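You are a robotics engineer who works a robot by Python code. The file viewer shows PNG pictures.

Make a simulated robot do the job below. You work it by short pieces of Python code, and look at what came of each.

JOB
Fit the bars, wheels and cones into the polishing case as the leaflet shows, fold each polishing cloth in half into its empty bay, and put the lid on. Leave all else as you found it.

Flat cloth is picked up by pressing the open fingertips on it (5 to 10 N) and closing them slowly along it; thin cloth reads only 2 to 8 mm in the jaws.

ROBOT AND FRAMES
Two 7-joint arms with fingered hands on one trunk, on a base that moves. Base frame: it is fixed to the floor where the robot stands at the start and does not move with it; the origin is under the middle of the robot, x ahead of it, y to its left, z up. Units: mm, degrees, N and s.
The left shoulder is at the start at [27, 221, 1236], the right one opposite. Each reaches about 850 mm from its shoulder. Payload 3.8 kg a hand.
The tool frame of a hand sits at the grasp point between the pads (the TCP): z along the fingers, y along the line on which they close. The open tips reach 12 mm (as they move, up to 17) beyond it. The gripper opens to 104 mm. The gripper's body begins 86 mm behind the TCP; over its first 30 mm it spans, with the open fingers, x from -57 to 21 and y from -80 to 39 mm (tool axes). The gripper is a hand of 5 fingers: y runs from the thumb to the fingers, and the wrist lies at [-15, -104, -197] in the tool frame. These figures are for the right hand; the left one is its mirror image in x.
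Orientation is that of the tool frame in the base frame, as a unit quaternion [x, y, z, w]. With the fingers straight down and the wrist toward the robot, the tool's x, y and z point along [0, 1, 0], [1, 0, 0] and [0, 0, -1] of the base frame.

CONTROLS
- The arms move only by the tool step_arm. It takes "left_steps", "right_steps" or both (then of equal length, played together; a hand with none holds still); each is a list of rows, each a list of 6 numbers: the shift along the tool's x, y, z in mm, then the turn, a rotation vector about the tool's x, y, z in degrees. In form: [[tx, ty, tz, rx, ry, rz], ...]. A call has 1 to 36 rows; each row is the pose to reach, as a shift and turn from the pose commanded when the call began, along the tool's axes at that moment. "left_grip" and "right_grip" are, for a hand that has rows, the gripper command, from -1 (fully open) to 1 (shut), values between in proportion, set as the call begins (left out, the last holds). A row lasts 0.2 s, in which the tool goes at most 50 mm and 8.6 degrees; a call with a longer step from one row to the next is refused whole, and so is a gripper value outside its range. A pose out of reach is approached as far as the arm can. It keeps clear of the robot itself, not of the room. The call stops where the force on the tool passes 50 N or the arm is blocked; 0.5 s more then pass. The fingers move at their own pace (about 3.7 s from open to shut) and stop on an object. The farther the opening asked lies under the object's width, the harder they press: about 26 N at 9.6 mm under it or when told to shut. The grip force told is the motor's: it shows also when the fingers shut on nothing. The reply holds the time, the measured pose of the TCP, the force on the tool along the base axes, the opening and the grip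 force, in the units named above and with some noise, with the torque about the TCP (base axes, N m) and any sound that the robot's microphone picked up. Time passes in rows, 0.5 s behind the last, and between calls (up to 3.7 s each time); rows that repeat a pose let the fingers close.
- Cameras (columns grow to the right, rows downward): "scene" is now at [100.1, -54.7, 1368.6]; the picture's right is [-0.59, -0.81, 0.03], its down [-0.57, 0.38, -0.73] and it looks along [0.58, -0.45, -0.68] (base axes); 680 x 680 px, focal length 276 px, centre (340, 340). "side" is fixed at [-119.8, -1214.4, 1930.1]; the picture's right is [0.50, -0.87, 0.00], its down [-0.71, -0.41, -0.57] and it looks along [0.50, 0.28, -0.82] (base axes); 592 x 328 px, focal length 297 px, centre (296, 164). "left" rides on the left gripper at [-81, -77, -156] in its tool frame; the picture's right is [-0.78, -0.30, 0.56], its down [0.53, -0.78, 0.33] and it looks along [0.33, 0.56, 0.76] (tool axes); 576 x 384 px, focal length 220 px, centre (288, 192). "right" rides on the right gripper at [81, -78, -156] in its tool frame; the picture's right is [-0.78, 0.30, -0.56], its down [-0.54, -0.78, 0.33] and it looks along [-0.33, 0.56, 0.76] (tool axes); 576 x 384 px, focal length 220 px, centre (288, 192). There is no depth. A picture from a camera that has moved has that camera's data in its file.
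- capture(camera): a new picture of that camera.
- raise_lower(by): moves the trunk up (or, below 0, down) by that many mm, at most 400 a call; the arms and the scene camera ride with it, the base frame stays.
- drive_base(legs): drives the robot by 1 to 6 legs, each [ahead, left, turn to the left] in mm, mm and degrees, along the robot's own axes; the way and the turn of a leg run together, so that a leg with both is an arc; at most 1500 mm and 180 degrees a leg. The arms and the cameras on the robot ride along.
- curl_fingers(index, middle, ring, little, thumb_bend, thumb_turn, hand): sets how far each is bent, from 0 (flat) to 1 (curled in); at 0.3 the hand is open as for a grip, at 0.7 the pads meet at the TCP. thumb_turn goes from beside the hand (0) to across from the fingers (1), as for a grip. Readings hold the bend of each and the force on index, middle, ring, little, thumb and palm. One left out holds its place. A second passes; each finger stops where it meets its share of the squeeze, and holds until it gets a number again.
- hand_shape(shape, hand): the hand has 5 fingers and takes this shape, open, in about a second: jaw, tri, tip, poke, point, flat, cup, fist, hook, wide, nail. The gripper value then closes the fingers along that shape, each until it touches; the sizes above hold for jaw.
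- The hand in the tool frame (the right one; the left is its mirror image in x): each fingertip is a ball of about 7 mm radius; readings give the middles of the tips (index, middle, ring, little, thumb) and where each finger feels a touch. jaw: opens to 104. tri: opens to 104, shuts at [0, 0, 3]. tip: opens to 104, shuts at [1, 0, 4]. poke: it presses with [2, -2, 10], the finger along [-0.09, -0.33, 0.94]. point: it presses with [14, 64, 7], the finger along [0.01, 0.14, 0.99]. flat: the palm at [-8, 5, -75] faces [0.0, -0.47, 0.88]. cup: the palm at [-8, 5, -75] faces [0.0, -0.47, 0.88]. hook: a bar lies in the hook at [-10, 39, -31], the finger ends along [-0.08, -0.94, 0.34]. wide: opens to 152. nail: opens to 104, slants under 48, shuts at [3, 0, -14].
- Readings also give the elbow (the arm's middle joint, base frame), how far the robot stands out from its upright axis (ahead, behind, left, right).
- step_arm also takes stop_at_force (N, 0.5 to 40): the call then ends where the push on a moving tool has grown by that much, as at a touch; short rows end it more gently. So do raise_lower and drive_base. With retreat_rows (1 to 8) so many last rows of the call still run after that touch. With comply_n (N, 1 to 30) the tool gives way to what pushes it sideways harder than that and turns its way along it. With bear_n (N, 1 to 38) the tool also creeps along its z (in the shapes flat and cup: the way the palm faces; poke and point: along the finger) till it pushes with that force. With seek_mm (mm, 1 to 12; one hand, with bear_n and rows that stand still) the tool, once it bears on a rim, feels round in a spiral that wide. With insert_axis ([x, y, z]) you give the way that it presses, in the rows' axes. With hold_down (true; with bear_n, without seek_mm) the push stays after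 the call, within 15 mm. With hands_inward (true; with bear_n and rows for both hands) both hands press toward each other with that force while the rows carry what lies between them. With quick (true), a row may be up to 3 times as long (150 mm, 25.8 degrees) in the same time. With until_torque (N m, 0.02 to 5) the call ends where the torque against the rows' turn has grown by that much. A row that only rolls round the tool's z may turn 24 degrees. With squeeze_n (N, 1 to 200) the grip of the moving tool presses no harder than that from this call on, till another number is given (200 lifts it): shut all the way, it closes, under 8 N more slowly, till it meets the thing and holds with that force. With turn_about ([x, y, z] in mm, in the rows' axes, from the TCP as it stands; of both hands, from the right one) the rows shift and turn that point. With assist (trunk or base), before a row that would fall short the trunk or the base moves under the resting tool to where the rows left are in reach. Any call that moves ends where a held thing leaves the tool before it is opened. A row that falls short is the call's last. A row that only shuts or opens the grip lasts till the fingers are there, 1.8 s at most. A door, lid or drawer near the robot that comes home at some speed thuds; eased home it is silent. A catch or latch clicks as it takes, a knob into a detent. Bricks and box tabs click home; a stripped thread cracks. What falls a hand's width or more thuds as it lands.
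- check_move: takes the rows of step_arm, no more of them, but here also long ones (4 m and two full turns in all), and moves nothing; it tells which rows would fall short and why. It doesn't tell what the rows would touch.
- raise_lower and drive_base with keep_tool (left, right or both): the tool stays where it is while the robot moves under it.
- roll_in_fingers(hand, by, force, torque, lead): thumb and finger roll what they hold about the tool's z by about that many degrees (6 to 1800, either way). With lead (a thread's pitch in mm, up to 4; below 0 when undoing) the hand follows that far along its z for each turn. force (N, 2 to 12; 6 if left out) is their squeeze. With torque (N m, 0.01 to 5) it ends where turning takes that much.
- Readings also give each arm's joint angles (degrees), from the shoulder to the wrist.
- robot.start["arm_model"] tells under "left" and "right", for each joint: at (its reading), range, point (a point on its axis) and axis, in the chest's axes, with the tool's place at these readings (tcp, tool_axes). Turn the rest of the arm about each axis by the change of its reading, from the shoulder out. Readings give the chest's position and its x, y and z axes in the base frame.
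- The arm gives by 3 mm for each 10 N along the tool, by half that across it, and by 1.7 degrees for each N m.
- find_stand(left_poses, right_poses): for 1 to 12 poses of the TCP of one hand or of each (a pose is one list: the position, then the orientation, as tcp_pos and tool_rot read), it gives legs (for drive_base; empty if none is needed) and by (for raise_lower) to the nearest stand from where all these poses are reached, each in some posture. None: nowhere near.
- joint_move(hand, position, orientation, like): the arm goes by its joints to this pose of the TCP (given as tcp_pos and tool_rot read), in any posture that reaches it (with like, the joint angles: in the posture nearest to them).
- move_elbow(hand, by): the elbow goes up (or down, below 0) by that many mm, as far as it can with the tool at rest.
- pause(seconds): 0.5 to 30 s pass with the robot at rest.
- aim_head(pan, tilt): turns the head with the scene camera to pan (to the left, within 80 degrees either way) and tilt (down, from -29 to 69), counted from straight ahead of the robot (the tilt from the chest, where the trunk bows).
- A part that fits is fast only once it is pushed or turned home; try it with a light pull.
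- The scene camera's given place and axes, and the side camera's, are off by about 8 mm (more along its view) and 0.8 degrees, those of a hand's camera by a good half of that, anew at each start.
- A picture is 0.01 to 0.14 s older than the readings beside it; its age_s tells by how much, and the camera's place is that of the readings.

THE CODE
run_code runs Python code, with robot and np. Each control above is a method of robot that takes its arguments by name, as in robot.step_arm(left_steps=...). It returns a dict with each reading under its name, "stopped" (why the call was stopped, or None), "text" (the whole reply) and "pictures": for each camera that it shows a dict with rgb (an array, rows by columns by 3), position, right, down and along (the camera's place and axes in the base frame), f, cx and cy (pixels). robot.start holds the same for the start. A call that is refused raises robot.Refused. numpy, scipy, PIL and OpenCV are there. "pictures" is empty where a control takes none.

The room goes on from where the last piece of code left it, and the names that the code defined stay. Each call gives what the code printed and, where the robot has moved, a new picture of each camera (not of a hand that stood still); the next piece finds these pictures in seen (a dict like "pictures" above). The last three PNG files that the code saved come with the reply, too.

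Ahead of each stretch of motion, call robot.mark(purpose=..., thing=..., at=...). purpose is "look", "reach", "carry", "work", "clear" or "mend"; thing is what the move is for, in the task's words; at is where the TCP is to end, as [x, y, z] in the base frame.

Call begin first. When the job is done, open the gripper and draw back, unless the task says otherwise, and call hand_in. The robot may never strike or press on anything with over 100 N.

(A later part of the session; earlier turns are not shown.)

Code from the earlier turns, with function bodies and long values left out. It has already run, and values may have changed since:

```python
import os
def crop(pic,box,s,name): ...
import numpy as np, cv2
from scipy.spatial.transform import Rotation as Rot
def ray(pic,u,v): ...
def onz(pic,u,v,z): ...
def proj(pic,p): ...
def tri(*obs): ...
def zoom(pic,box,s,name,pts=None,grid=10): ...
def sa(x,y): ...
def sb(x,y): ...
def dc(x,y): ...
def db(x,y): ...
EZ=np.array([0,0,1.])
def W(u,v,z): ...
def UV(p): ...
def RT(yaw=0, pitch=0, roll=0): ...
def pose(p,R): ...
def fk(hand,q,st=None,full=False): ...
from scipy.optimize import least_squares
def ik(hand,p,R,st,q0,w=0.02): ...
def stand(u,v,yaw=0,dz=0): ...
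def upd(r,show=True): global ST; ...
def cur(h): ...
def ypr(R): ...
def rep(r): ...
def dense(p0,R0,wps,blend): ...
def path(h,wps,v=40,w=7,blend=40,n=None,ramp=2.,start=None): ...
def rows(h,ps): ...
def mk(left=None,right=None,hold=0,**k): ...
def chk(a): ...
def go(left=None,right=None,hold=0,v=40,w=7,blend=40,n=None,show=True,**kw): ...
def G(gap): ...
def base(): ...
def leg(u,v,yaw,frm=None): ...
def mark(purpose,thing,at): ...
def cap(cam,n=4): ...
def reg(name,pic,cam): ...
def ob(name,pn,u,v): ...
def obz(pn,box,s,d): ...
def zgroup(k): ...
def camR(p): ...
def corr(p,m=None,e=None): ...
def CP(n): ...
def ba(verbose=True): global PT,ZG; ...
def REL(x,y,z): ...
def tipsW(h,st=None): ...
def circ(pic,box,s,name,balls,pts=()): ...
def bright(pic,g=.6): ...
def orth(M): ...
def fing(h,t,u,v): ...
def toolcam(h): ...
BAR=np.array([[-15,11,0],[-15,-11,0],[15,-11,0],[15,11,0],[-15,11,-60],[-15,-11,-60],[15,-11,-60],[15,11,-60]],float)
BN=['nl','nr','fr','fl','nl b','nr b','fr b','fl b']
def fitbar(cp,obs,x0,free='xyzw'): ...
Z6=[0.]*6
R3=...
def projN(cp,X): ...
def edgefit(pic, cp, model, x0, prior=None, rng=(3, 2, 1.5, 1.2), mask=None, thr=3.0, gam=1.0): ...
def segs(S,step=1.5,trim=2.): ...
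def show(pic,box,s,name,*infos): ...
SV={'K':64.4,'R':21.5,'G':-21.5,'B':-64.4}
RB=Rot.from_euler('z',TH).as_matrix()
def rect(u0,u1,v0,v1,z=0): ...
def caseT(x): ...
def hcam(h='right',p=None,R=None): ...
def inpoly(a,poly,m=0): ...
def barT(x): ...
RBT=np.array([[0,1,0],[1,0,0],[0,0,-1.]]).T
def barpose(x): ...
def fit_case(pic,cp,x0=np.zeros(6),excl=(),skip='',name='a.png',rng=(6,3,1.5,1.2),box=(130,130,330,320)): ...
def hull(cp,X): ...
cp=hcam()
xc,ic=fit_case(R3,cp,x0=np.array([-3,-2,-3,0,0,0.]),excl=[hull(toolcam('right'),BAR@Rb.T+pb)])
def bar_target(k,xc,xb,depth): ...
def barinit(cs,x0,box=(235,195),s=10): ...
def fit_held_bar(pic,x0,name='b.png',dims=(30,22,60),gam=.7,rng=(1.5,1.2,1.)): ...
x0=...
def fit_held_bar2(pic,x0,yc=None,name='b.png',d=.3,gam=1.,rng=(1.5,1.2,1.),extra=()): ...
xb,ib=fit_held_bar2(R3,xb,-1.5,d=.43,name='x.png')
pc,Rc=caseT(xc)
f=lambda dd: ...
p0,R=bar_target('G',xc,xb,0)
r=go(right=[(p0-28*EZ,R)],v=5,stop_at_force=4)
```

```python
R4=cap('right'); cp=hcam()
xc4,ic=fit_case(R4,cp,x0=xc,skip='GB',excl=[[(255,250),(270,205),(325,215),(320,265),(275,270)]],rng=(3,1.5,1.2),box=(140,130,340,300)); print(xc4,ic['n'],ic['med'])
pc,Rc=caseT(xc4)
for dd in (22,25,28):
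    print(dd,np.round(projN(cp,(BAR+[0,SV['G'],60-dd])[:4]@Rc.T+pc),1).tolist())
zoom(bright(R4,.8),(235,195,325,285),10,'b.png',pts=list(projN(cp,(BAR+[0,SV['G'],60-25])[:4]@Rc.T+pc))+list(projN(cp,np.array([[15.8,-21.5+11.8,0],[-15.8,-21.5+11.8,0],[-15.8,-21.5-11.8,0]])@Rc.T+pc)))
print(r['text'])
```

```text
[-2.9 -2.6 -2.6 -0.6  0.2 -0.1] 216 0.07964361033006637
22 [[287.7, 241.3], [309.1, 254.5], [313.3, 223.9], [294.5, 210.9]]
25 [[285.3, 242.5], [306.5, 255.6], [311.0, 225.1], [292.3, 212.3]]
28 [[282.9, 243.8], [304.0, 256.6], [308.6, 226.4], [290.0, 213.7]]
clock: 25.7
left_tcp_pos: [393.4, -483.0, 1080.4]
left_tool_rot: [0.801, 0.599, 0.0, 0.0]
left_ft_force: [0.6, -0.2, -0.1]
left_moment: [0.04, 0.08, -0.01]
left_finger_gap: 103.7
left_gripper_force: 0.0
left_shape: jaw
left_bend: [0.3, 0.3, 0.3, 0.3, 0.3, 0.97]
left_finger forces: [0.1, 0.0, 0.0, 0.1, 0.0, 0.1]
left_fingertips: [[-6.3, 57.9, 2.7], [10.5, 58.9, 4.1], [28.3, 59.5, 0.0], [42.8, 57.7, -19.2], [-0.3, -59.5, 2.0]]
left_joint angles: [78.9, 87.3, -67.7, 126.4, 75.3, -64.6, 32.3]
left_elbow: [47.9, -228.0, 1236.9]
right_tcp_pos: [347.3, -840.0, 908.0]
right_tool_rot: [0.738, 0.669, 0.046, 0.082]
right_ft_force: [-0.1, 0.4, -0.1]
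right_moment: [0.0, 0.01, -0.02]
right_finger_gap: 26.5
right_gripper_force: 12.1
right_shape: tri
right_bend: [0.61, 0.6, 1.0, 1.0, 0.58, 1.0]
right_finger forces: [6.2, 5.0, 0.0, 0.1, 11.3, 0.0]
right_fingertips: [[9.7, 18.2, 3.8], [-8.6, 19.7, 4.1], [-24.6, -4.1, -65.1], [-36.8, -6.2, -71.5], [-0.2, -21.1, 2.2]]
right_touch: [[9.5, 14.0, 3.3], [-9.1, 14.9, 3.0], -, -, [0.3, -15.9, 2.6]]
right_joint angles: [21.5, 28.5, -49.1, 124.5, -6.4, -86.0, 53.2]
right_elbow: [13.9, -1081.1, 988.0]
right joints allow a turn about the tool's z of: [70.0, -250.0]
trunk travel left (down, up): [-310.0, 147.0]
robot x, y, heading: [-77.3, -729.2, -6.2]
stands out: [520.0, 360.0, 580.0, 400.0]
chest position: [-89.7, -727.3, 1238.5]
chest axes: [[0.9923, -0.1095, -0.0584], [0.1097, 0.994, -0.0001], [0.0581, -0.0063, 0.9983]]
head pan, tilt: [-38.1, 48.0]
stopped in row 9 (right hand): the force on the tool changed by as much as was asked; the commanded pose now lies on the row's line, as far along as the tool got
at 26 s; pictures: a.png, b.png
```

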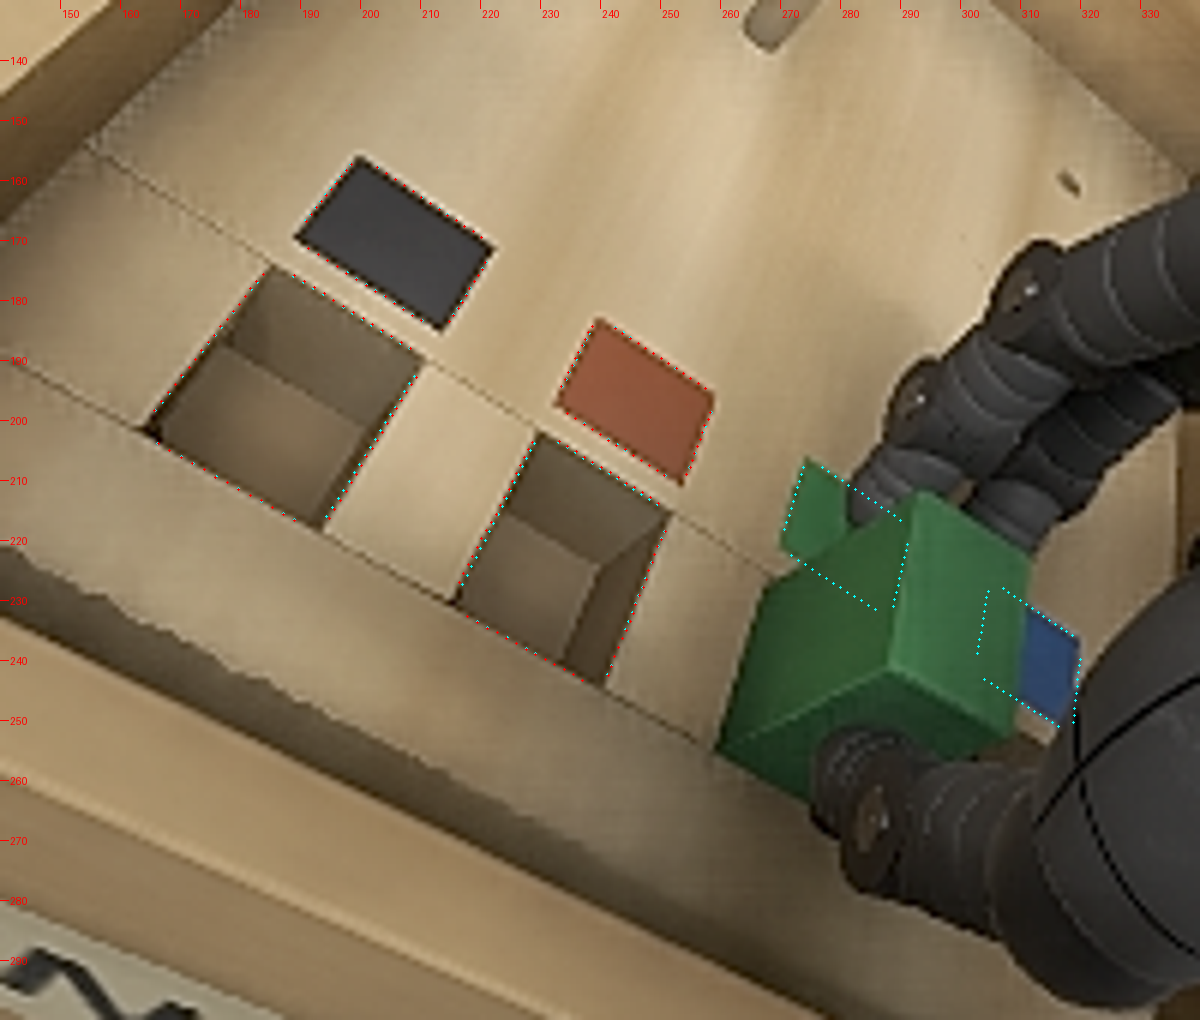

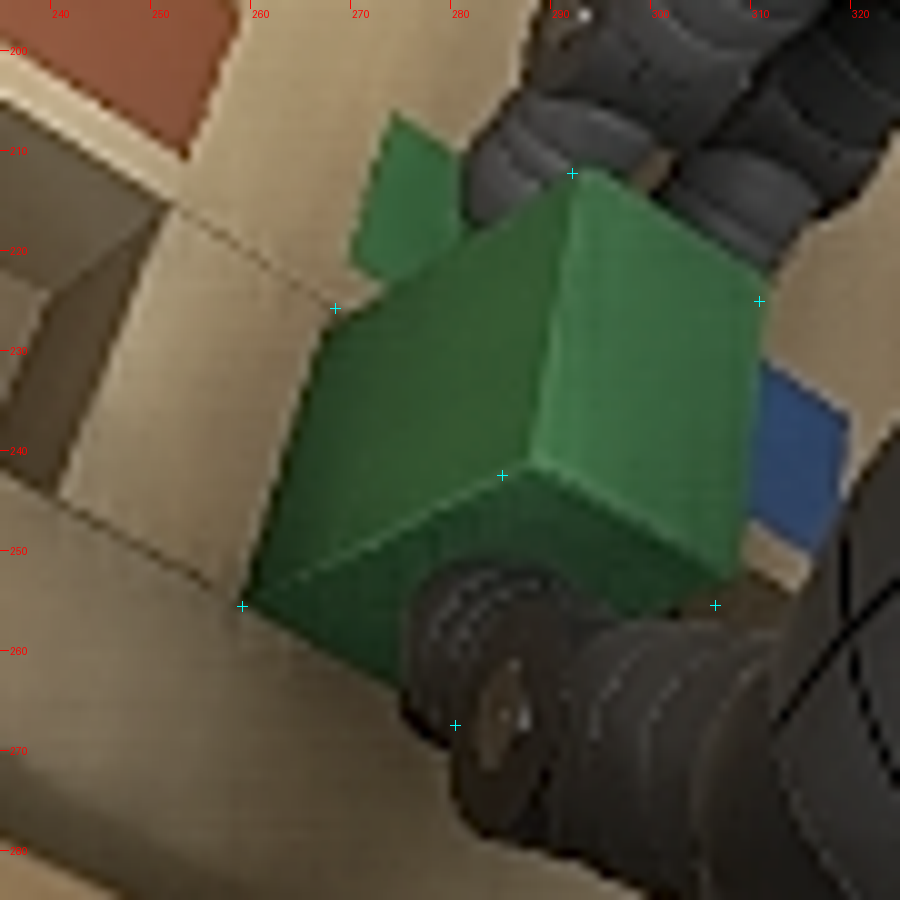

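```python
for k,sg,uv in (('R',-1,[140+595/6,130+565/6]),('K',-1,[140+366/6,130+428/6]),('K',1,[140+224/6,130+345/6])):
    f=lambda dd: np.linalg.norm(projN(cp,pc+Rc@np.array([15.8,SV[k]+sg*11.8,-dd]))[0]-uv)
    dd=min(np.arange(10,35,.25),key=f); print('depth',dd,f(dd))
def rep(r):
    print('t',r.get('clock'),'stopped:',r.get('stopped'))
    for h in SHOWH:
        if h+'_tcp_pos' in r:
            print(' ',h,'uvz',UV(r[h+'_tcp_pos']),'ypr',ypr(Rot.from_quat(r[h+'_tool_rot']).as_matrix()),'F',UV(r.get(h+'_mean force',r[h+'_ft_force'])),'gap',r[h+'_finger_gap'],'gf',r[h+'_gripper_force'],'ff',r.get(h+'_finger forces'),'q',np.round(r[h+'_joint angles']).astype(int))
    known=set(robot.start.keys())
    ex={k:v for k,v in r.items() if k not in known and 'joints allow' not in k and 'mean force' not in k and not k.startswith('stopped')}
    if ex: print('  extra',ex)
SHOWH=['right']
def down_axis(h='right'): return [float(x) for x in cur(h)[1].T@-EZ]
mark('work','green bar',cur('right')[0])
r=go(right=[(cur('right')[0]-5*EZ,cur('right')[1])],v=2.5,stop_at_force=10)
```

```text
depth 23.5 0.6957398816637408
depth 23.0 0.06128726080714016
depth 23.25 0.5084586789620216
t 26.9 stopped: None
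  right uvz [ 443.4 -793.9  907. ] ypr [ 1.6 10.9  2.4] F [ 0.2 -0.3  8.2] gap 26.7 gf 12.0 ff [6.9, 6.0, 0.1, 0.0, 12.3, 0.1] q [ 21  29 -49 124  -7 -85  53]
  extra {'right_touch': [[9.2, 14.0, 3.0], [-9.3, 14.6, 2.6], None, None, [0.5, -15.8, 3.3]]}
at 27 s; pictures: scene, side
```

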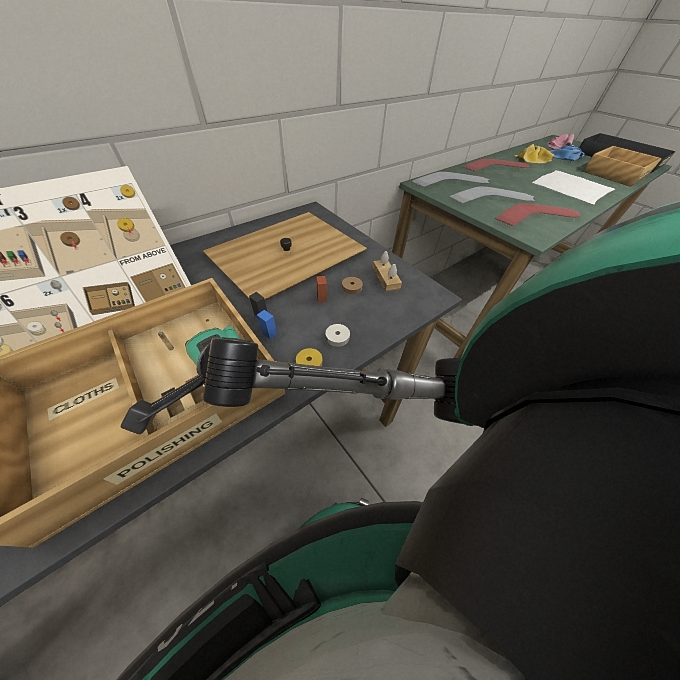

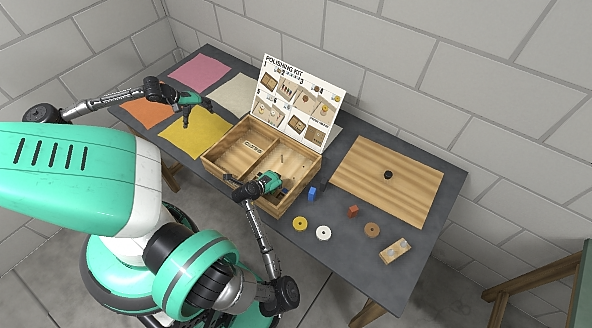

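```python
tc=toolcam('right')
for uv in ((338,217),(342,222),(345,211)):
    o,d=ray(tc,*uv); print([o+d*(x-o[0])/d[0] for x in (-20,-26,-34)])
def lift_open(gap,dz=0,h='right',**k):
    p,R=cur(h); return upd(robot.step_arm(**{h+'_steps':[[float(x) for x in R.T@EZ*dz]+[0.,0.,0.]],h+'_grip':G(gap)},**k))
mark('clear','green bar',W(443,-794,985))
r=upd(robot.step_arm(right_steps=[[float(x) for x in cur('right')[1].T@EZ*4]+[0.,0.,0.]]*2,right_grip=G(45)))
Bc=np.mean([UV(PT['B '+k]) for k in BN[:4]],0); print(Bc,np.mean([UV(PT['K '+k]) for k in BN[:4]],0),np.mean([UV(PT['R '+k]) for k in BN[:4]],0))
RBl=RT(12.5,4,6); print(ypr(RBl), UV(RBl@np.array([0,0,-100.])))
```

```text
[array([-20. ,  22. , -29.7]), array([-26. ,  27.5, -22.7]), array([-34. ,  34.8, -13.4])]
[array([-20. ,  15.6, -35.6]), array([-26. ,  20.7, -28.9]), array([-34. ,  27.5, -20. ])]
[array([-20. ,  25.8, -36.8]), array([-26. ,  31.5, -30.2]), array([-34. ,  39.1, -21.4])]
t 27.8 stopped: None
  right uvz [ 442.5 -794.8  906.7] ypr [ 1.6 10.7  2.6] F [ 0.  -0.3 -0.1] gap 32.9 gf 0.2 ff [0.0, 0.0, 0.0, 0.0, 0.1, 0.1] q [ 21  29 -49 125  -7 -86  53]
[ 527.6 -929.3  911.4] [ 592.5 -941.2  911. ] [  557.8 -1098.9   911.5]
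[12.5  4.  -6. ] [ -4.5 -11.7  99.2]
at 28 s; pictures: scene, right, side
```

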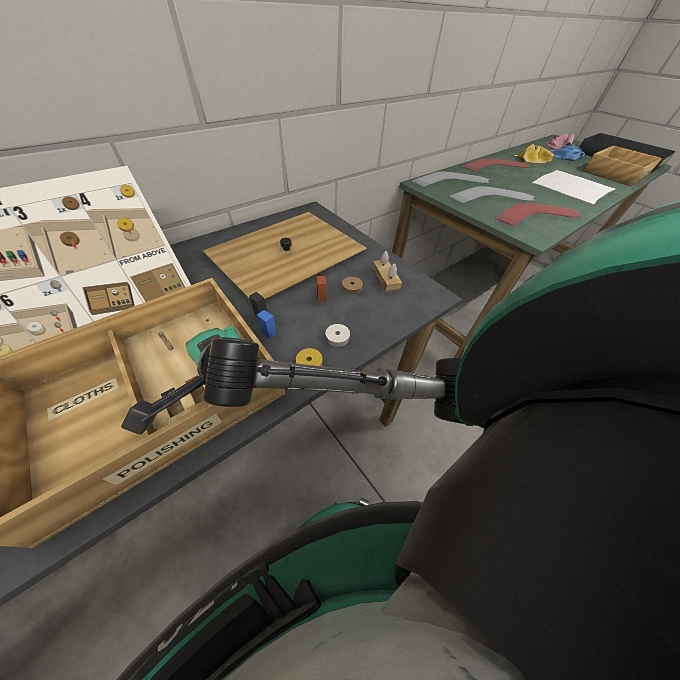

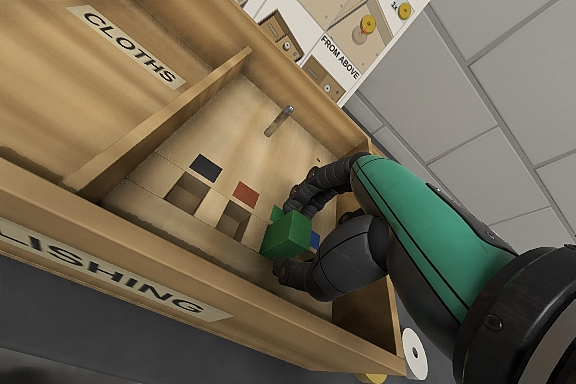

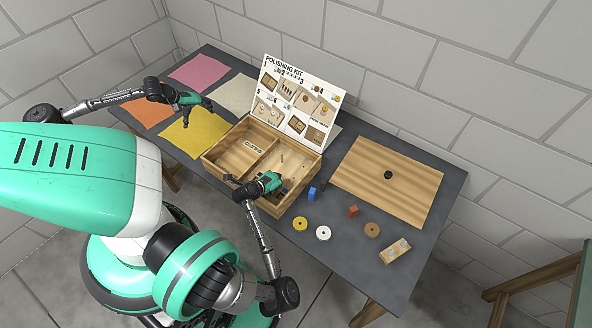

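```python
mark('reach','blue bar',W(526,-931,903))
p,R=cur('right')
RBl=RT(12.5,4,-12)
a=mk(right=[(p+85*EZ,RT(2,9,-3)),(W(520,-925,992),RBl),(W(525,-931,950),RBl)],v=35,blend=35)
c=chk(a); assert 'short' not in c['text']
r=upd(robot.step_arm(**a,right_grip=G(48)))
R5=reg('R5',cap('right'),'right')
zoom(bright(R5,.8),(180,170,340,320),7,'a.png',pts=[proj(hcam(),PT[k]) for k in PT if k[:2] in('B ','K ')])
```

```text
10 rows: every row is in reach
right fingertips at the last pose, as now bent (base frame): [[441.0, -974.0, 946.0], [442.0, -992.0, 950.0], [404.0, -997.0, 1016.0], [402.0, -1008.0, 1023.0], [384.0, -989.0, 945.0]]
t 30.6 stopped: None
  right uvz [ 524.7 -930.5  949.7] ypr [12.5  3.9 12.2] F [-0.2 -0.1  0. ] gap 47.5 gf 0.2 ff [0.0, 0.0, 0.1, 0.0, 0.1, 0.1] q [ 29  40 -31 116  21 -80  24]
at 31 s; pictures: scene, right, side, a.png
```

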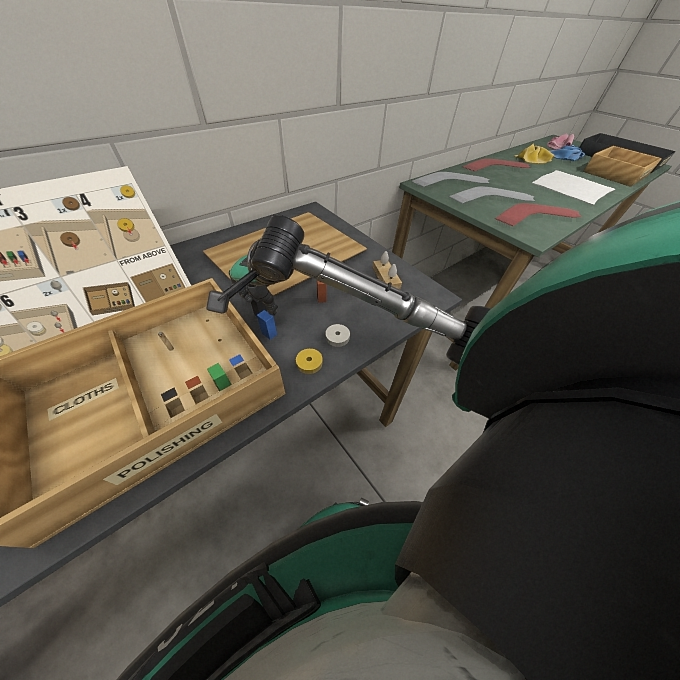

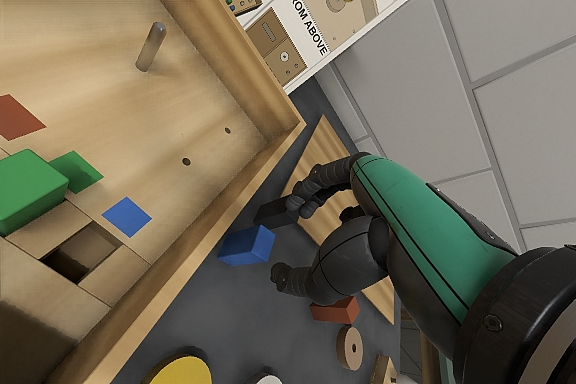

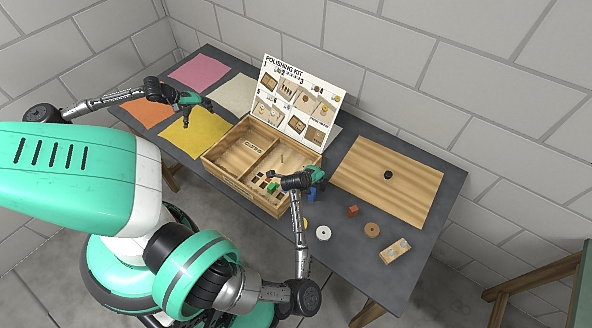

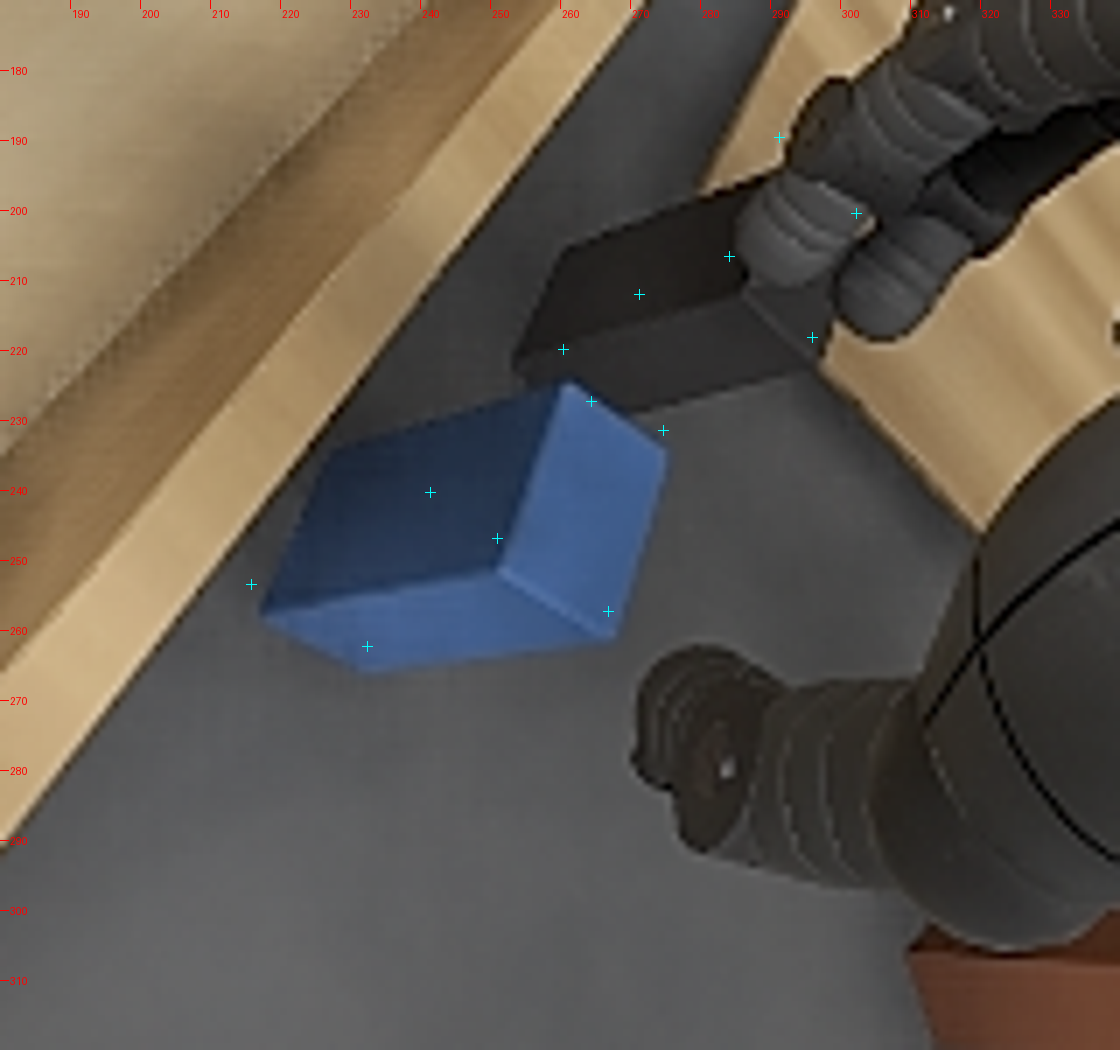

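```python
def fitbar2(cp,cs,x0,box,s,d=.45,zs=1.5):
    B=(BAR+[0,0,30])*(np.array([30,22,60])-2*d)/[30,22,60]-[0,0,30]
    def f(x):
        R=RB@Rot.from_euler('z',x[3],degrees=True).as_matrix()
        return np.concatenate([(projN(cp,W(*x[:3])+R@B[BN.index(k)])[0]-(np.array(box)+np.array(uv)/s))/.4 for k,uv in cs.items()]+[[(x[2]-x0[2])/zs]])
    r=least_squares(f,x0); print('bar',r.x,'maxres',np.abs(r.fun[:-1]).max()*.4); return r.x
cs={'fl':(566,380),'fr':(670,455),'nr':(612,640),'nl':(497,570),'nl b':(257,613),'nr b':(365,673),'fl b':(330,456)}
fitbar2(hcam(),cs,[525,-931,910,12.5],(180,170),7,zs=50)
xB=fitbar2(hcam(),cs,[525,-931,910,12.5],(180,170),7)
obz('R5',(180,170),7,{'B '+k:v for k,v in cs.items() if k!='fl b'})
def grasp_pose(x,R,below):
    # middle of the fingertip balls on the bar's axis, 'below' mm under its top
    return W(x[0],x[1],x[2]-below)-R@np.array([0.3,-1.0,3.5])
RBl=RT(xB[3],4,-12); pg=grasp_pose(xB,RBl,10.5); print(UV(pg))
r=go(right=[(pg+25*EZ,RBl),(pg,RBl)],v=20,blend=10,right_grip=G(43))
r=upd(robot.step_arm(right_steps=[Z6],right_grip=1,squeeze_n=12))
```

```text
bar [ 523.7 -931.5  913.    12.5] maxres 1.5531172145733194
bar [ 524.3 -932.1  911.9   12.6] maxres 1.4775158003706395
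[ 524.9 -931.5  904.9]
t 31.9 stopped: None
  right uvz [ 525.2 -931.3  905.2] ypr [12.4  4.2 11.8] F [-0.1  0.1  0. ] gap 42.7 gf 0.0 ff [0.1, 0.0, 0.1, 0.0, 0.1, 0.0] q [ 24  40 -32 113  18 -73  25]
t 34.1 stopped: None
  right uvz [ 525.  -930.8  905.5] ypr [12.4  4.3 11.9] F [-0.1  0.   0.3] gap 24.3 gf 12.0 ff [6.4, 5.8, 0.0, 0.1, 11.4, 0.0] q [ 24  39 -32 113  17 -73  25]
  extra {'right_touch': [[7.8, 13.5, 4.4], [-8.8, 13.8, 2.8], None, None, [-0.5, -15.4, 3.0]]}
at 34 s; pictures: scene, right, side
```

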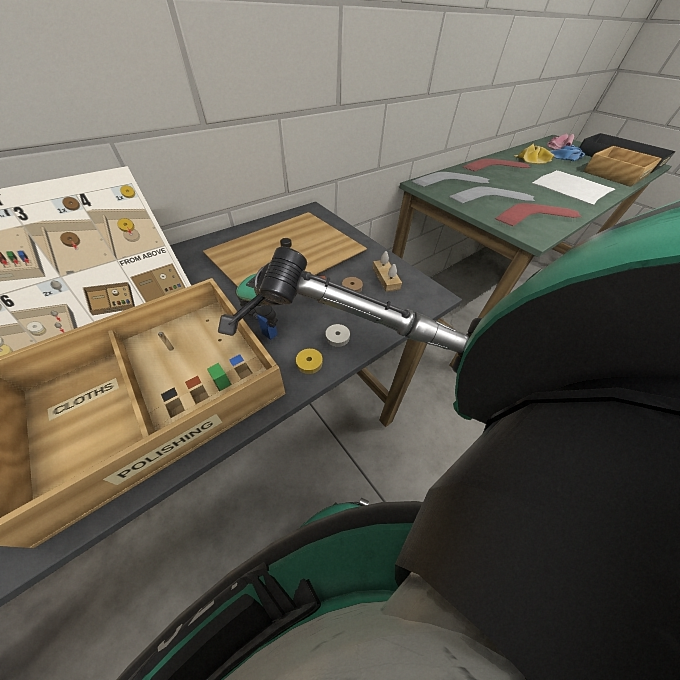

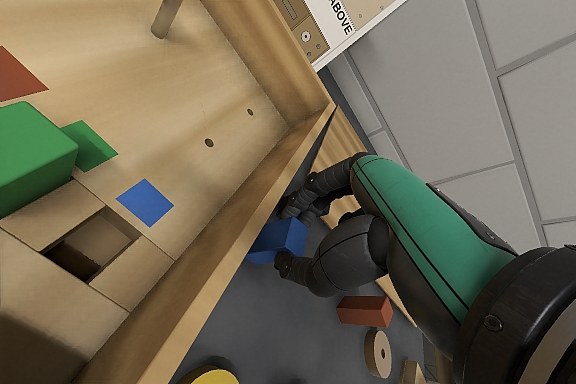

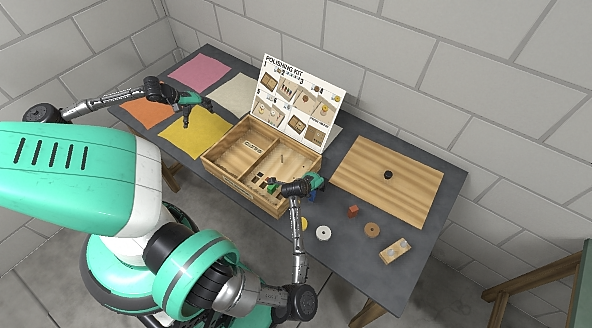

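```python
def bar_in_tool(x):
    p,R=cur('right'); Rb=R.T@RB@Rot.from_euler('z',x[3],degrees=True).as_matrix()
    return np.r_[R.T@(W(*x[:3])-p),np.degrees(Rot.from_matrix(Rb@RBT.T).as_rotvec())]
xb0=bar_in_tool(xB); print(xb0)
mark('carry','blue bar',W(442,-836,912))
p,R=cur('right'); pt,Rt=bar_target('B',xc,xb0,0)
a=mk(right=[(p+120*EZ,R),(pt+90*EZ,Rt),(pt+14*EZ,Rt)],v=35,blend=40)
c=chk(a); assert 'short' not in c['text']
r=upd(robot.step_arm(**a))
R6=cap('right'); cp=hcam()
xb,ib=fit_held_bar2(R6,xb0,d=.43,rng=(2.5,1.5,1.)); print(xb,ib['med'])
pb,Rb=barpose(xb)
def inbar(k,xc): pc,Rc=caseT(xc); return (BAR+[0,SV[k],37])@Rc.T+pc
DONE=['G']
def excls(cp,xb=None):
    e=[hull(cp,inbar(k,xc)) for k in DONE]
    if xb is not None: pb,Rb=barpose(xb); e.append(hull(toolcam('right'),BAR@Rb.T+pb))
    return e
xc6,ic=fit_case(R6,cp,x0=xc,skip='G',excl=excls(cp,xb),rng=(4,2,1.2),box=(120,130,320,320)); print(xc6,ic['n'],ic['med'])
p0,R=bar_target('B',xc6,xb,0); print(UV(p0),ypr(R))
```

```text
[-2.4 -0.5 -6.1  4.3 11.9 -0.6]
11 rows: every row is in reach
right fingertips at the last pose, as now bent (base frame): [[361.0, -876.0, 946.0], [359.0, -893.0, 950.0], [329.0, -891.0, 1018.0], [328.0, -901.0, 1026.0], [320.0, -879.0, 946.0]]
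t 36.7 stopped: None
  right uvz [ 441.7 -835.3  950.2] ypr [ 0.1  4.1 12.2] F [ 0.1  0.  -0.6] gap 24.3 gf 11.8 ff [6.1, 5.5, 0.0, 0.1, 11.5, 0.1] q [  31   29  -48  126    2 -103   46]
  extra {'right_touch': [[8.0, 13.1, 4.5], [-9.1, 13.2, 2.6], None, None, [0.6, -16.6, 2.3]]}
[-2.6 -0.7 -5.7  5.5 12.1 -0.5] 0.12447586247066157
[-2.7 -2.9 -2.7 -0.1  0.  -0.1] 270 0.16355987336925443
[ 442.7 -835.   937. ] [ 0.   5.5 12.2]
at 37 s; pictures: scene, right, side, b.png, a.png
```

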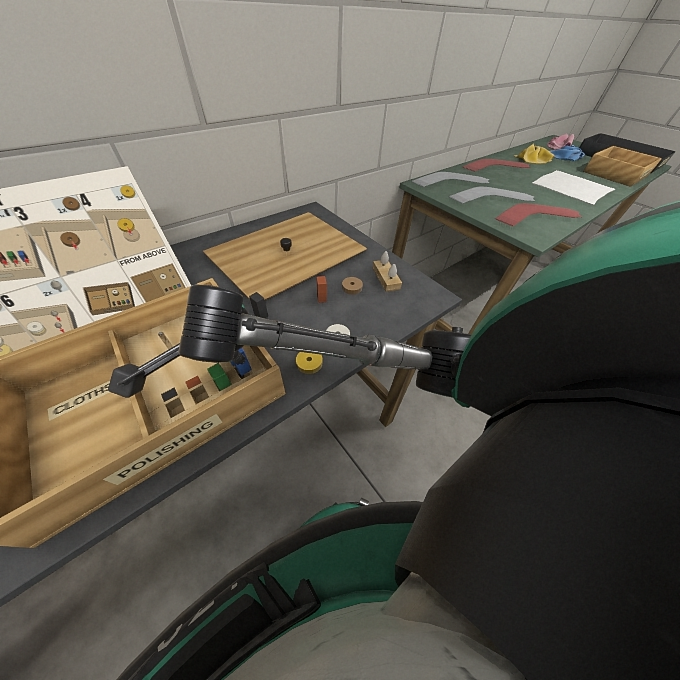

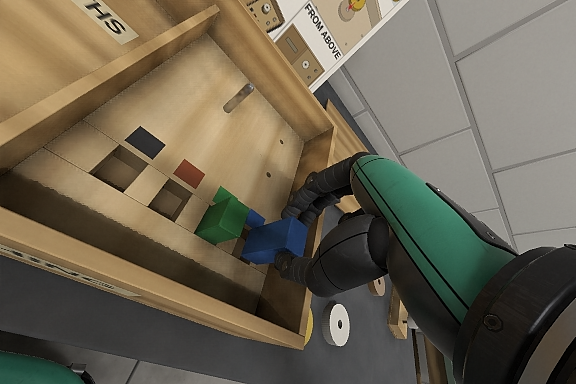

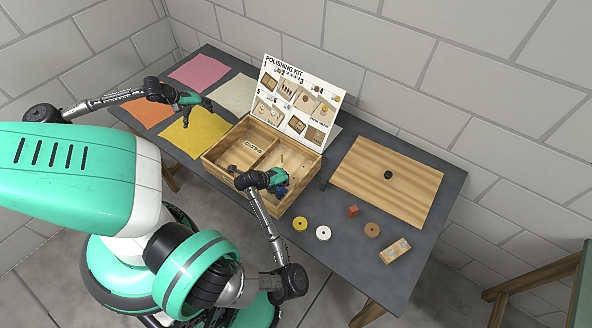

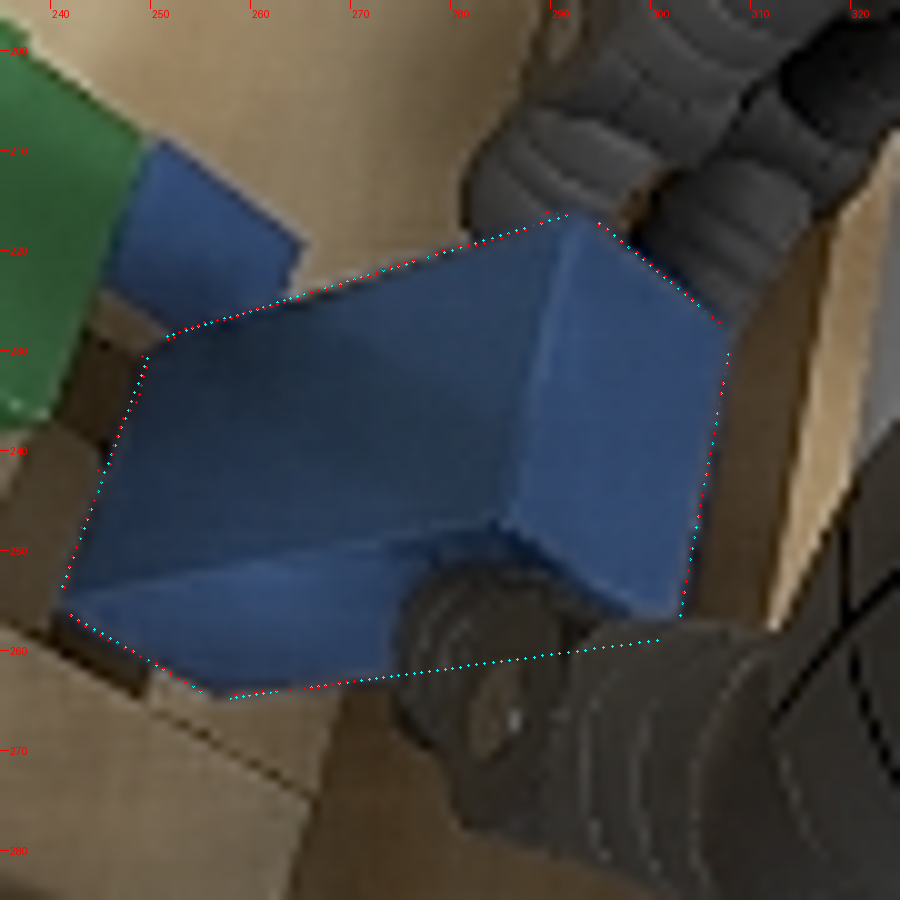

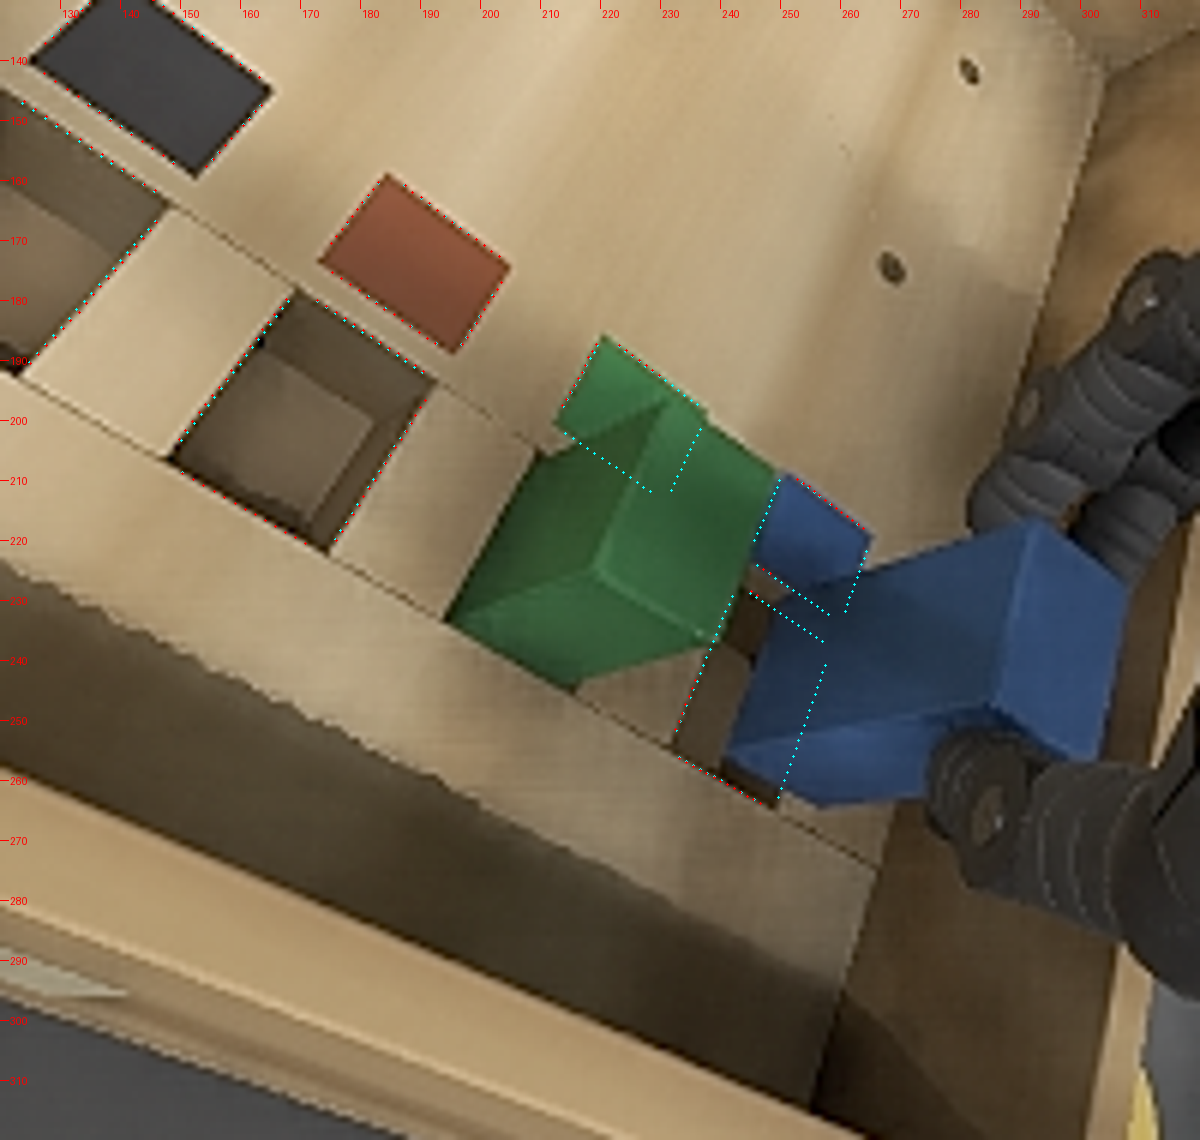

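```python
r=go(right=[(p0+6*EZ,R),(p0-27*EZ,R)],v=5,blend=3,stop_at_force=6)
print('depth',p0[2]-cur('right')[0][2])
```

```text
t 39.6 stopped: stopped in row 11 (right hand): the force on the tool changed by as much as was asked; the commanded pose now lies on the row's line, as far along as the tool got
  right uvz [ 443.6 -834.5  915.2] ypr [ 0.1  5.5 12.3] F [-0.2 -0.6  1.8] gap 24.0 gf 12.2 ff [6.4, 5.5, 0.0, 0.0, 11.8, 0.0] q [ 28  31 -51 124  -2 -97  50]
  extra {'right_touch': [[9.1, 13.1, 4.5], [-9.1, 13.7, 4.6], None, None, [-0.4, -17.0, 2.9]]}
depth 21.779727911062196
at 40 s; pictures: scene, right, side
```

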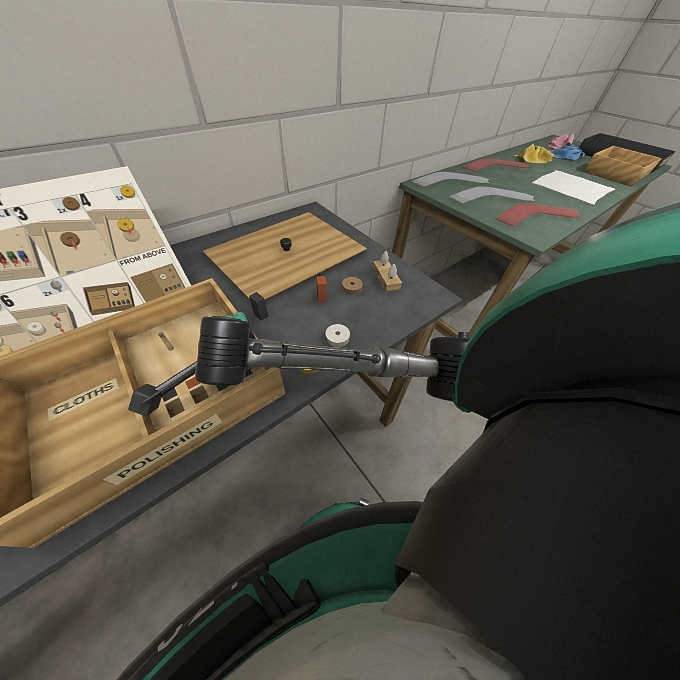

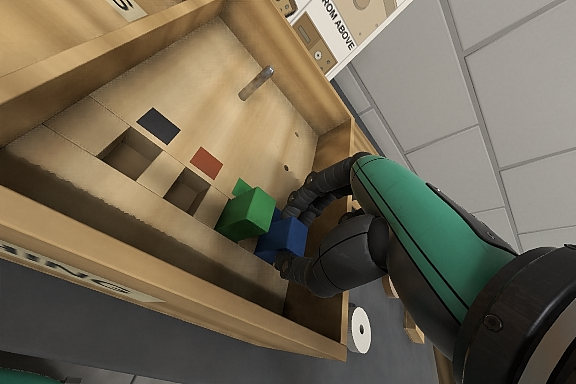

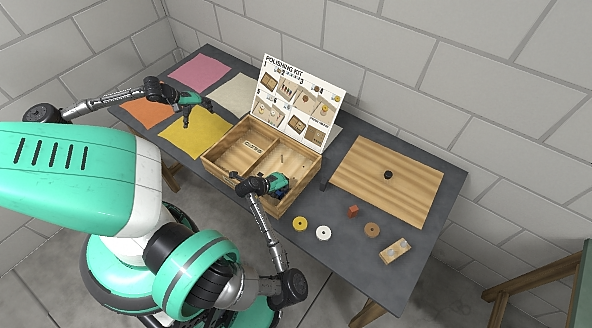

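```python
DONE.append('B')
mark('clear','blue bar',W(443,-835,990))
r=upd(robot.step_arm(right_steps=[Z6]*2,right_grip=G(46)),False); print(r['right_finger_gap'])
mark('reach','black bar',W(590,-944,903))
p,R=cur('right')
RK=RT(7.5,6,-2)
a=mk(right=[(p+75*EZ,R),(W(585,-938,992),RK),(W(589.5,-944,948),RK)],v=35,blend=35)
c=chk(a); assert 'short' not in c['text']
r=upd(robot.step_arm(**a))
R7=reg('R7',cap('right'),'right')
zoom(bright(R7,.5),(200,190,320,310),8,'a.png')
```

```text
45.6
10 rows: every row is in reach
right fingertips at the last pose, as now bent (base frame): [[505.0, -997.0, 947.0], [505.0, -1014.0, 947.0], [462.0, -1030.0, 1004.0], [461.0, -1041.0, 1010.0], [444.0, -1007.0, 942.0]]
t 43.9 stopped: None
  right uvz [ 588.9 -944.9  947.9] ypr [7.3 6.1 1.7] F [-0.3  0.1 -0.1] gap 45.6 gf 0.1 ff [0.0, 0.1, 0.0, 0.0, 0.0, 0.0] q [ 34  36 -28 101  29 -71  24]
at 44 s; pictures: scene, right, side, a.png
```

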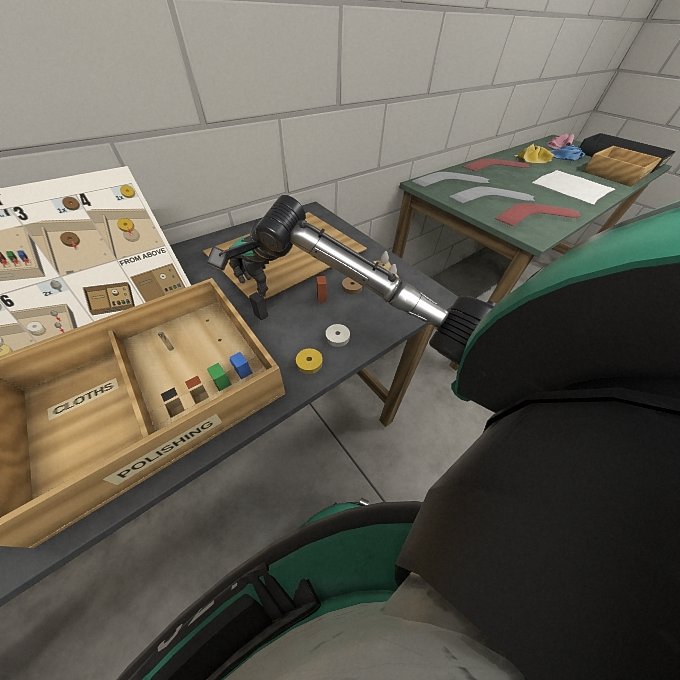

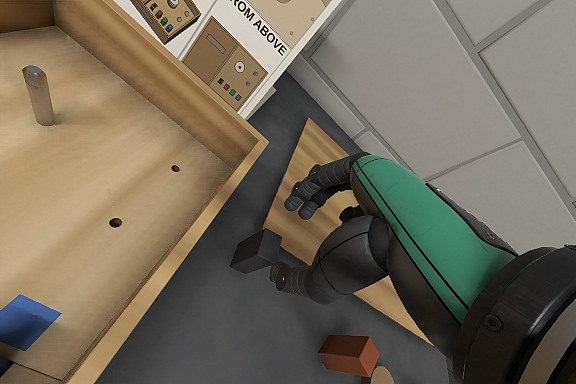

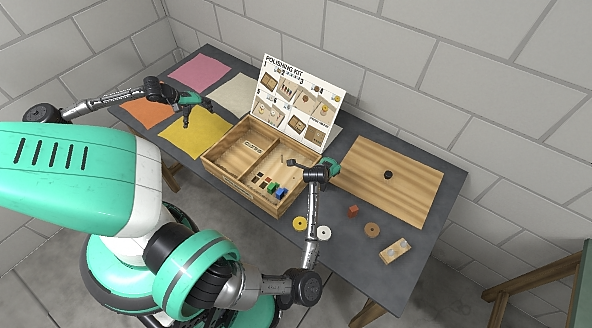

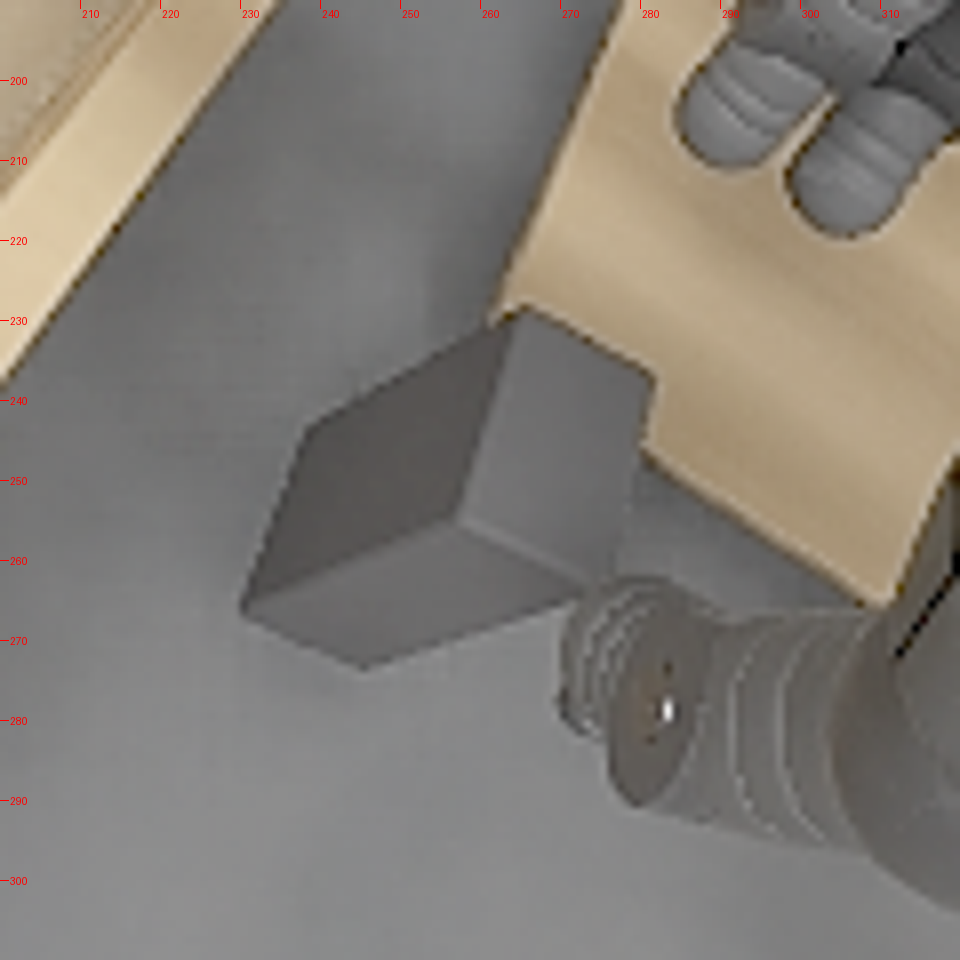

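```python
cs={'fl':(519,303),'fr':(659,378),'nl':(460,517),'nl b':(239,610),'nr b':(362,673),'fl b':(306,428)}
xK=fitbar2(hcam(),cs,[589.5,-944,911,7.5],(200,190),8)
obz('R7',(200,190),8,{'K '+k:v for k,v in cs.items() if k!='fl b'})
def take_bar(x,k,pitch,roll,name,below=11.5):
    global xb,xb0,xc6,p0,R0_
    Rg=RT(x[3],pitch,roll); pg=grasp_pose(x,Rg,below)
    r=go(right=[(pg+22*EZ,Rg),(pg,Rg)],v=20,blend=10,right_grip=G(42),show=False)
    r=upd(robot.step_arm(right_steps=[Z6],right_grip=1,squeeze_n=12))
    assert 22<r['right_finger_gap']<29 and min(r['right_finger forces'][:2])>2
    xb0=bar_in_tool(x); print(xb0)
    p,R=cur('right'); pt,Rt=bar_target(k,xc,xb0,0)
    mark('carry',name,pt-23*EZ)
    a=mk(right=[(p+125*EZ,R),(pt+95*EZ,Rt),(pt+14*EZ,Rt)],v=40,blend=45)
    c=chk(a); assert 'short' not in c['text']
    r=upd(robot.step_arm(**a))
    pic=cap('right'); cp=hcam()
    xb,ib=fit_held_bar2(pic,xb0,d=.43,rng=(2.5,1.5,1.),gam=.8); print(xb,ib['med'])
    xc6,ic=fit_case(pic,cp,x0=xc,skip=''.join(DONE),excl=excls(cp,xb),rng=(4,2,1.2),box=(170,150,370,340)); print(xc6,ic['n'],ic['med'])
    p0,R0_=bar_target(k,xc6,xb,0); print(UV(p0),ypr(R0_))
    return pic
assert abs(xK[0]-589.5)<4 and abs(xK[1]+944)<4
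R8=take_bar(xK,'K',6,-2,'black bar')
```

```text
bar [ 589.2 -945.7  912.3    8.4] maxres 1.016870841382854
t 46.7 stopped: None
  right uvz [ 590.  -945.   904.6] ypr [8.3 5.7 2.1] F [-0.1 -0.1  0.2] gap 26.7 gf 11.9 ff [5.6, 4.9, 0.0, 0.1, 10.2, 0.0] q [ 31  36 -30  97  27 -65  22]
  extra {'right_touch': [[9.2, 13.3, 2.6], [-7.3, 13.9, 3.0], None, None, [0.4, -16.0, 2.7]]}
[-0.8 -0.1 -7.8  5.7  2.1 -0.3]
14 rows: every row is in reach
right fingertips at the last pose, as now bent (base frame): [[375.0, -747.0, 946.0], [374.0, -764.0, 947.0], [340.0, -775.0, 1008.0], [338.0, -785.0, 1014.0], [334.0, -750.0, 943.0]]
t 50.1 stopped: None
  right uvz [ 440.7 -706.6  947.7] ypr [0.3 5.8 2.1] F [-0.3 -0.  -0.9] gap 25.9 gf 12.0 ff [5.3, 4.9, 0.1, 0.1, 10.3, 0.0] q [  39   15  -60  116    1 -100   60]
  extra {'right_touch': [[8.1, 13.0, 4.0], [-8.3, 14.2, 2.9], None, None, [0.0, -16.3, 2.9]]}
[-2.4  0.8 -5.9  7.1  2.   0.3] 0.11551673682707644
[-2.9 -2.5 -2.7 -0.  -0.  -0.4] 45 0.07787374296134857
[ 441.7 -705.   936.9] [0.1 7.1 2.1]
at 50 s; pictures: scene, right, side, b.png, a.png
```

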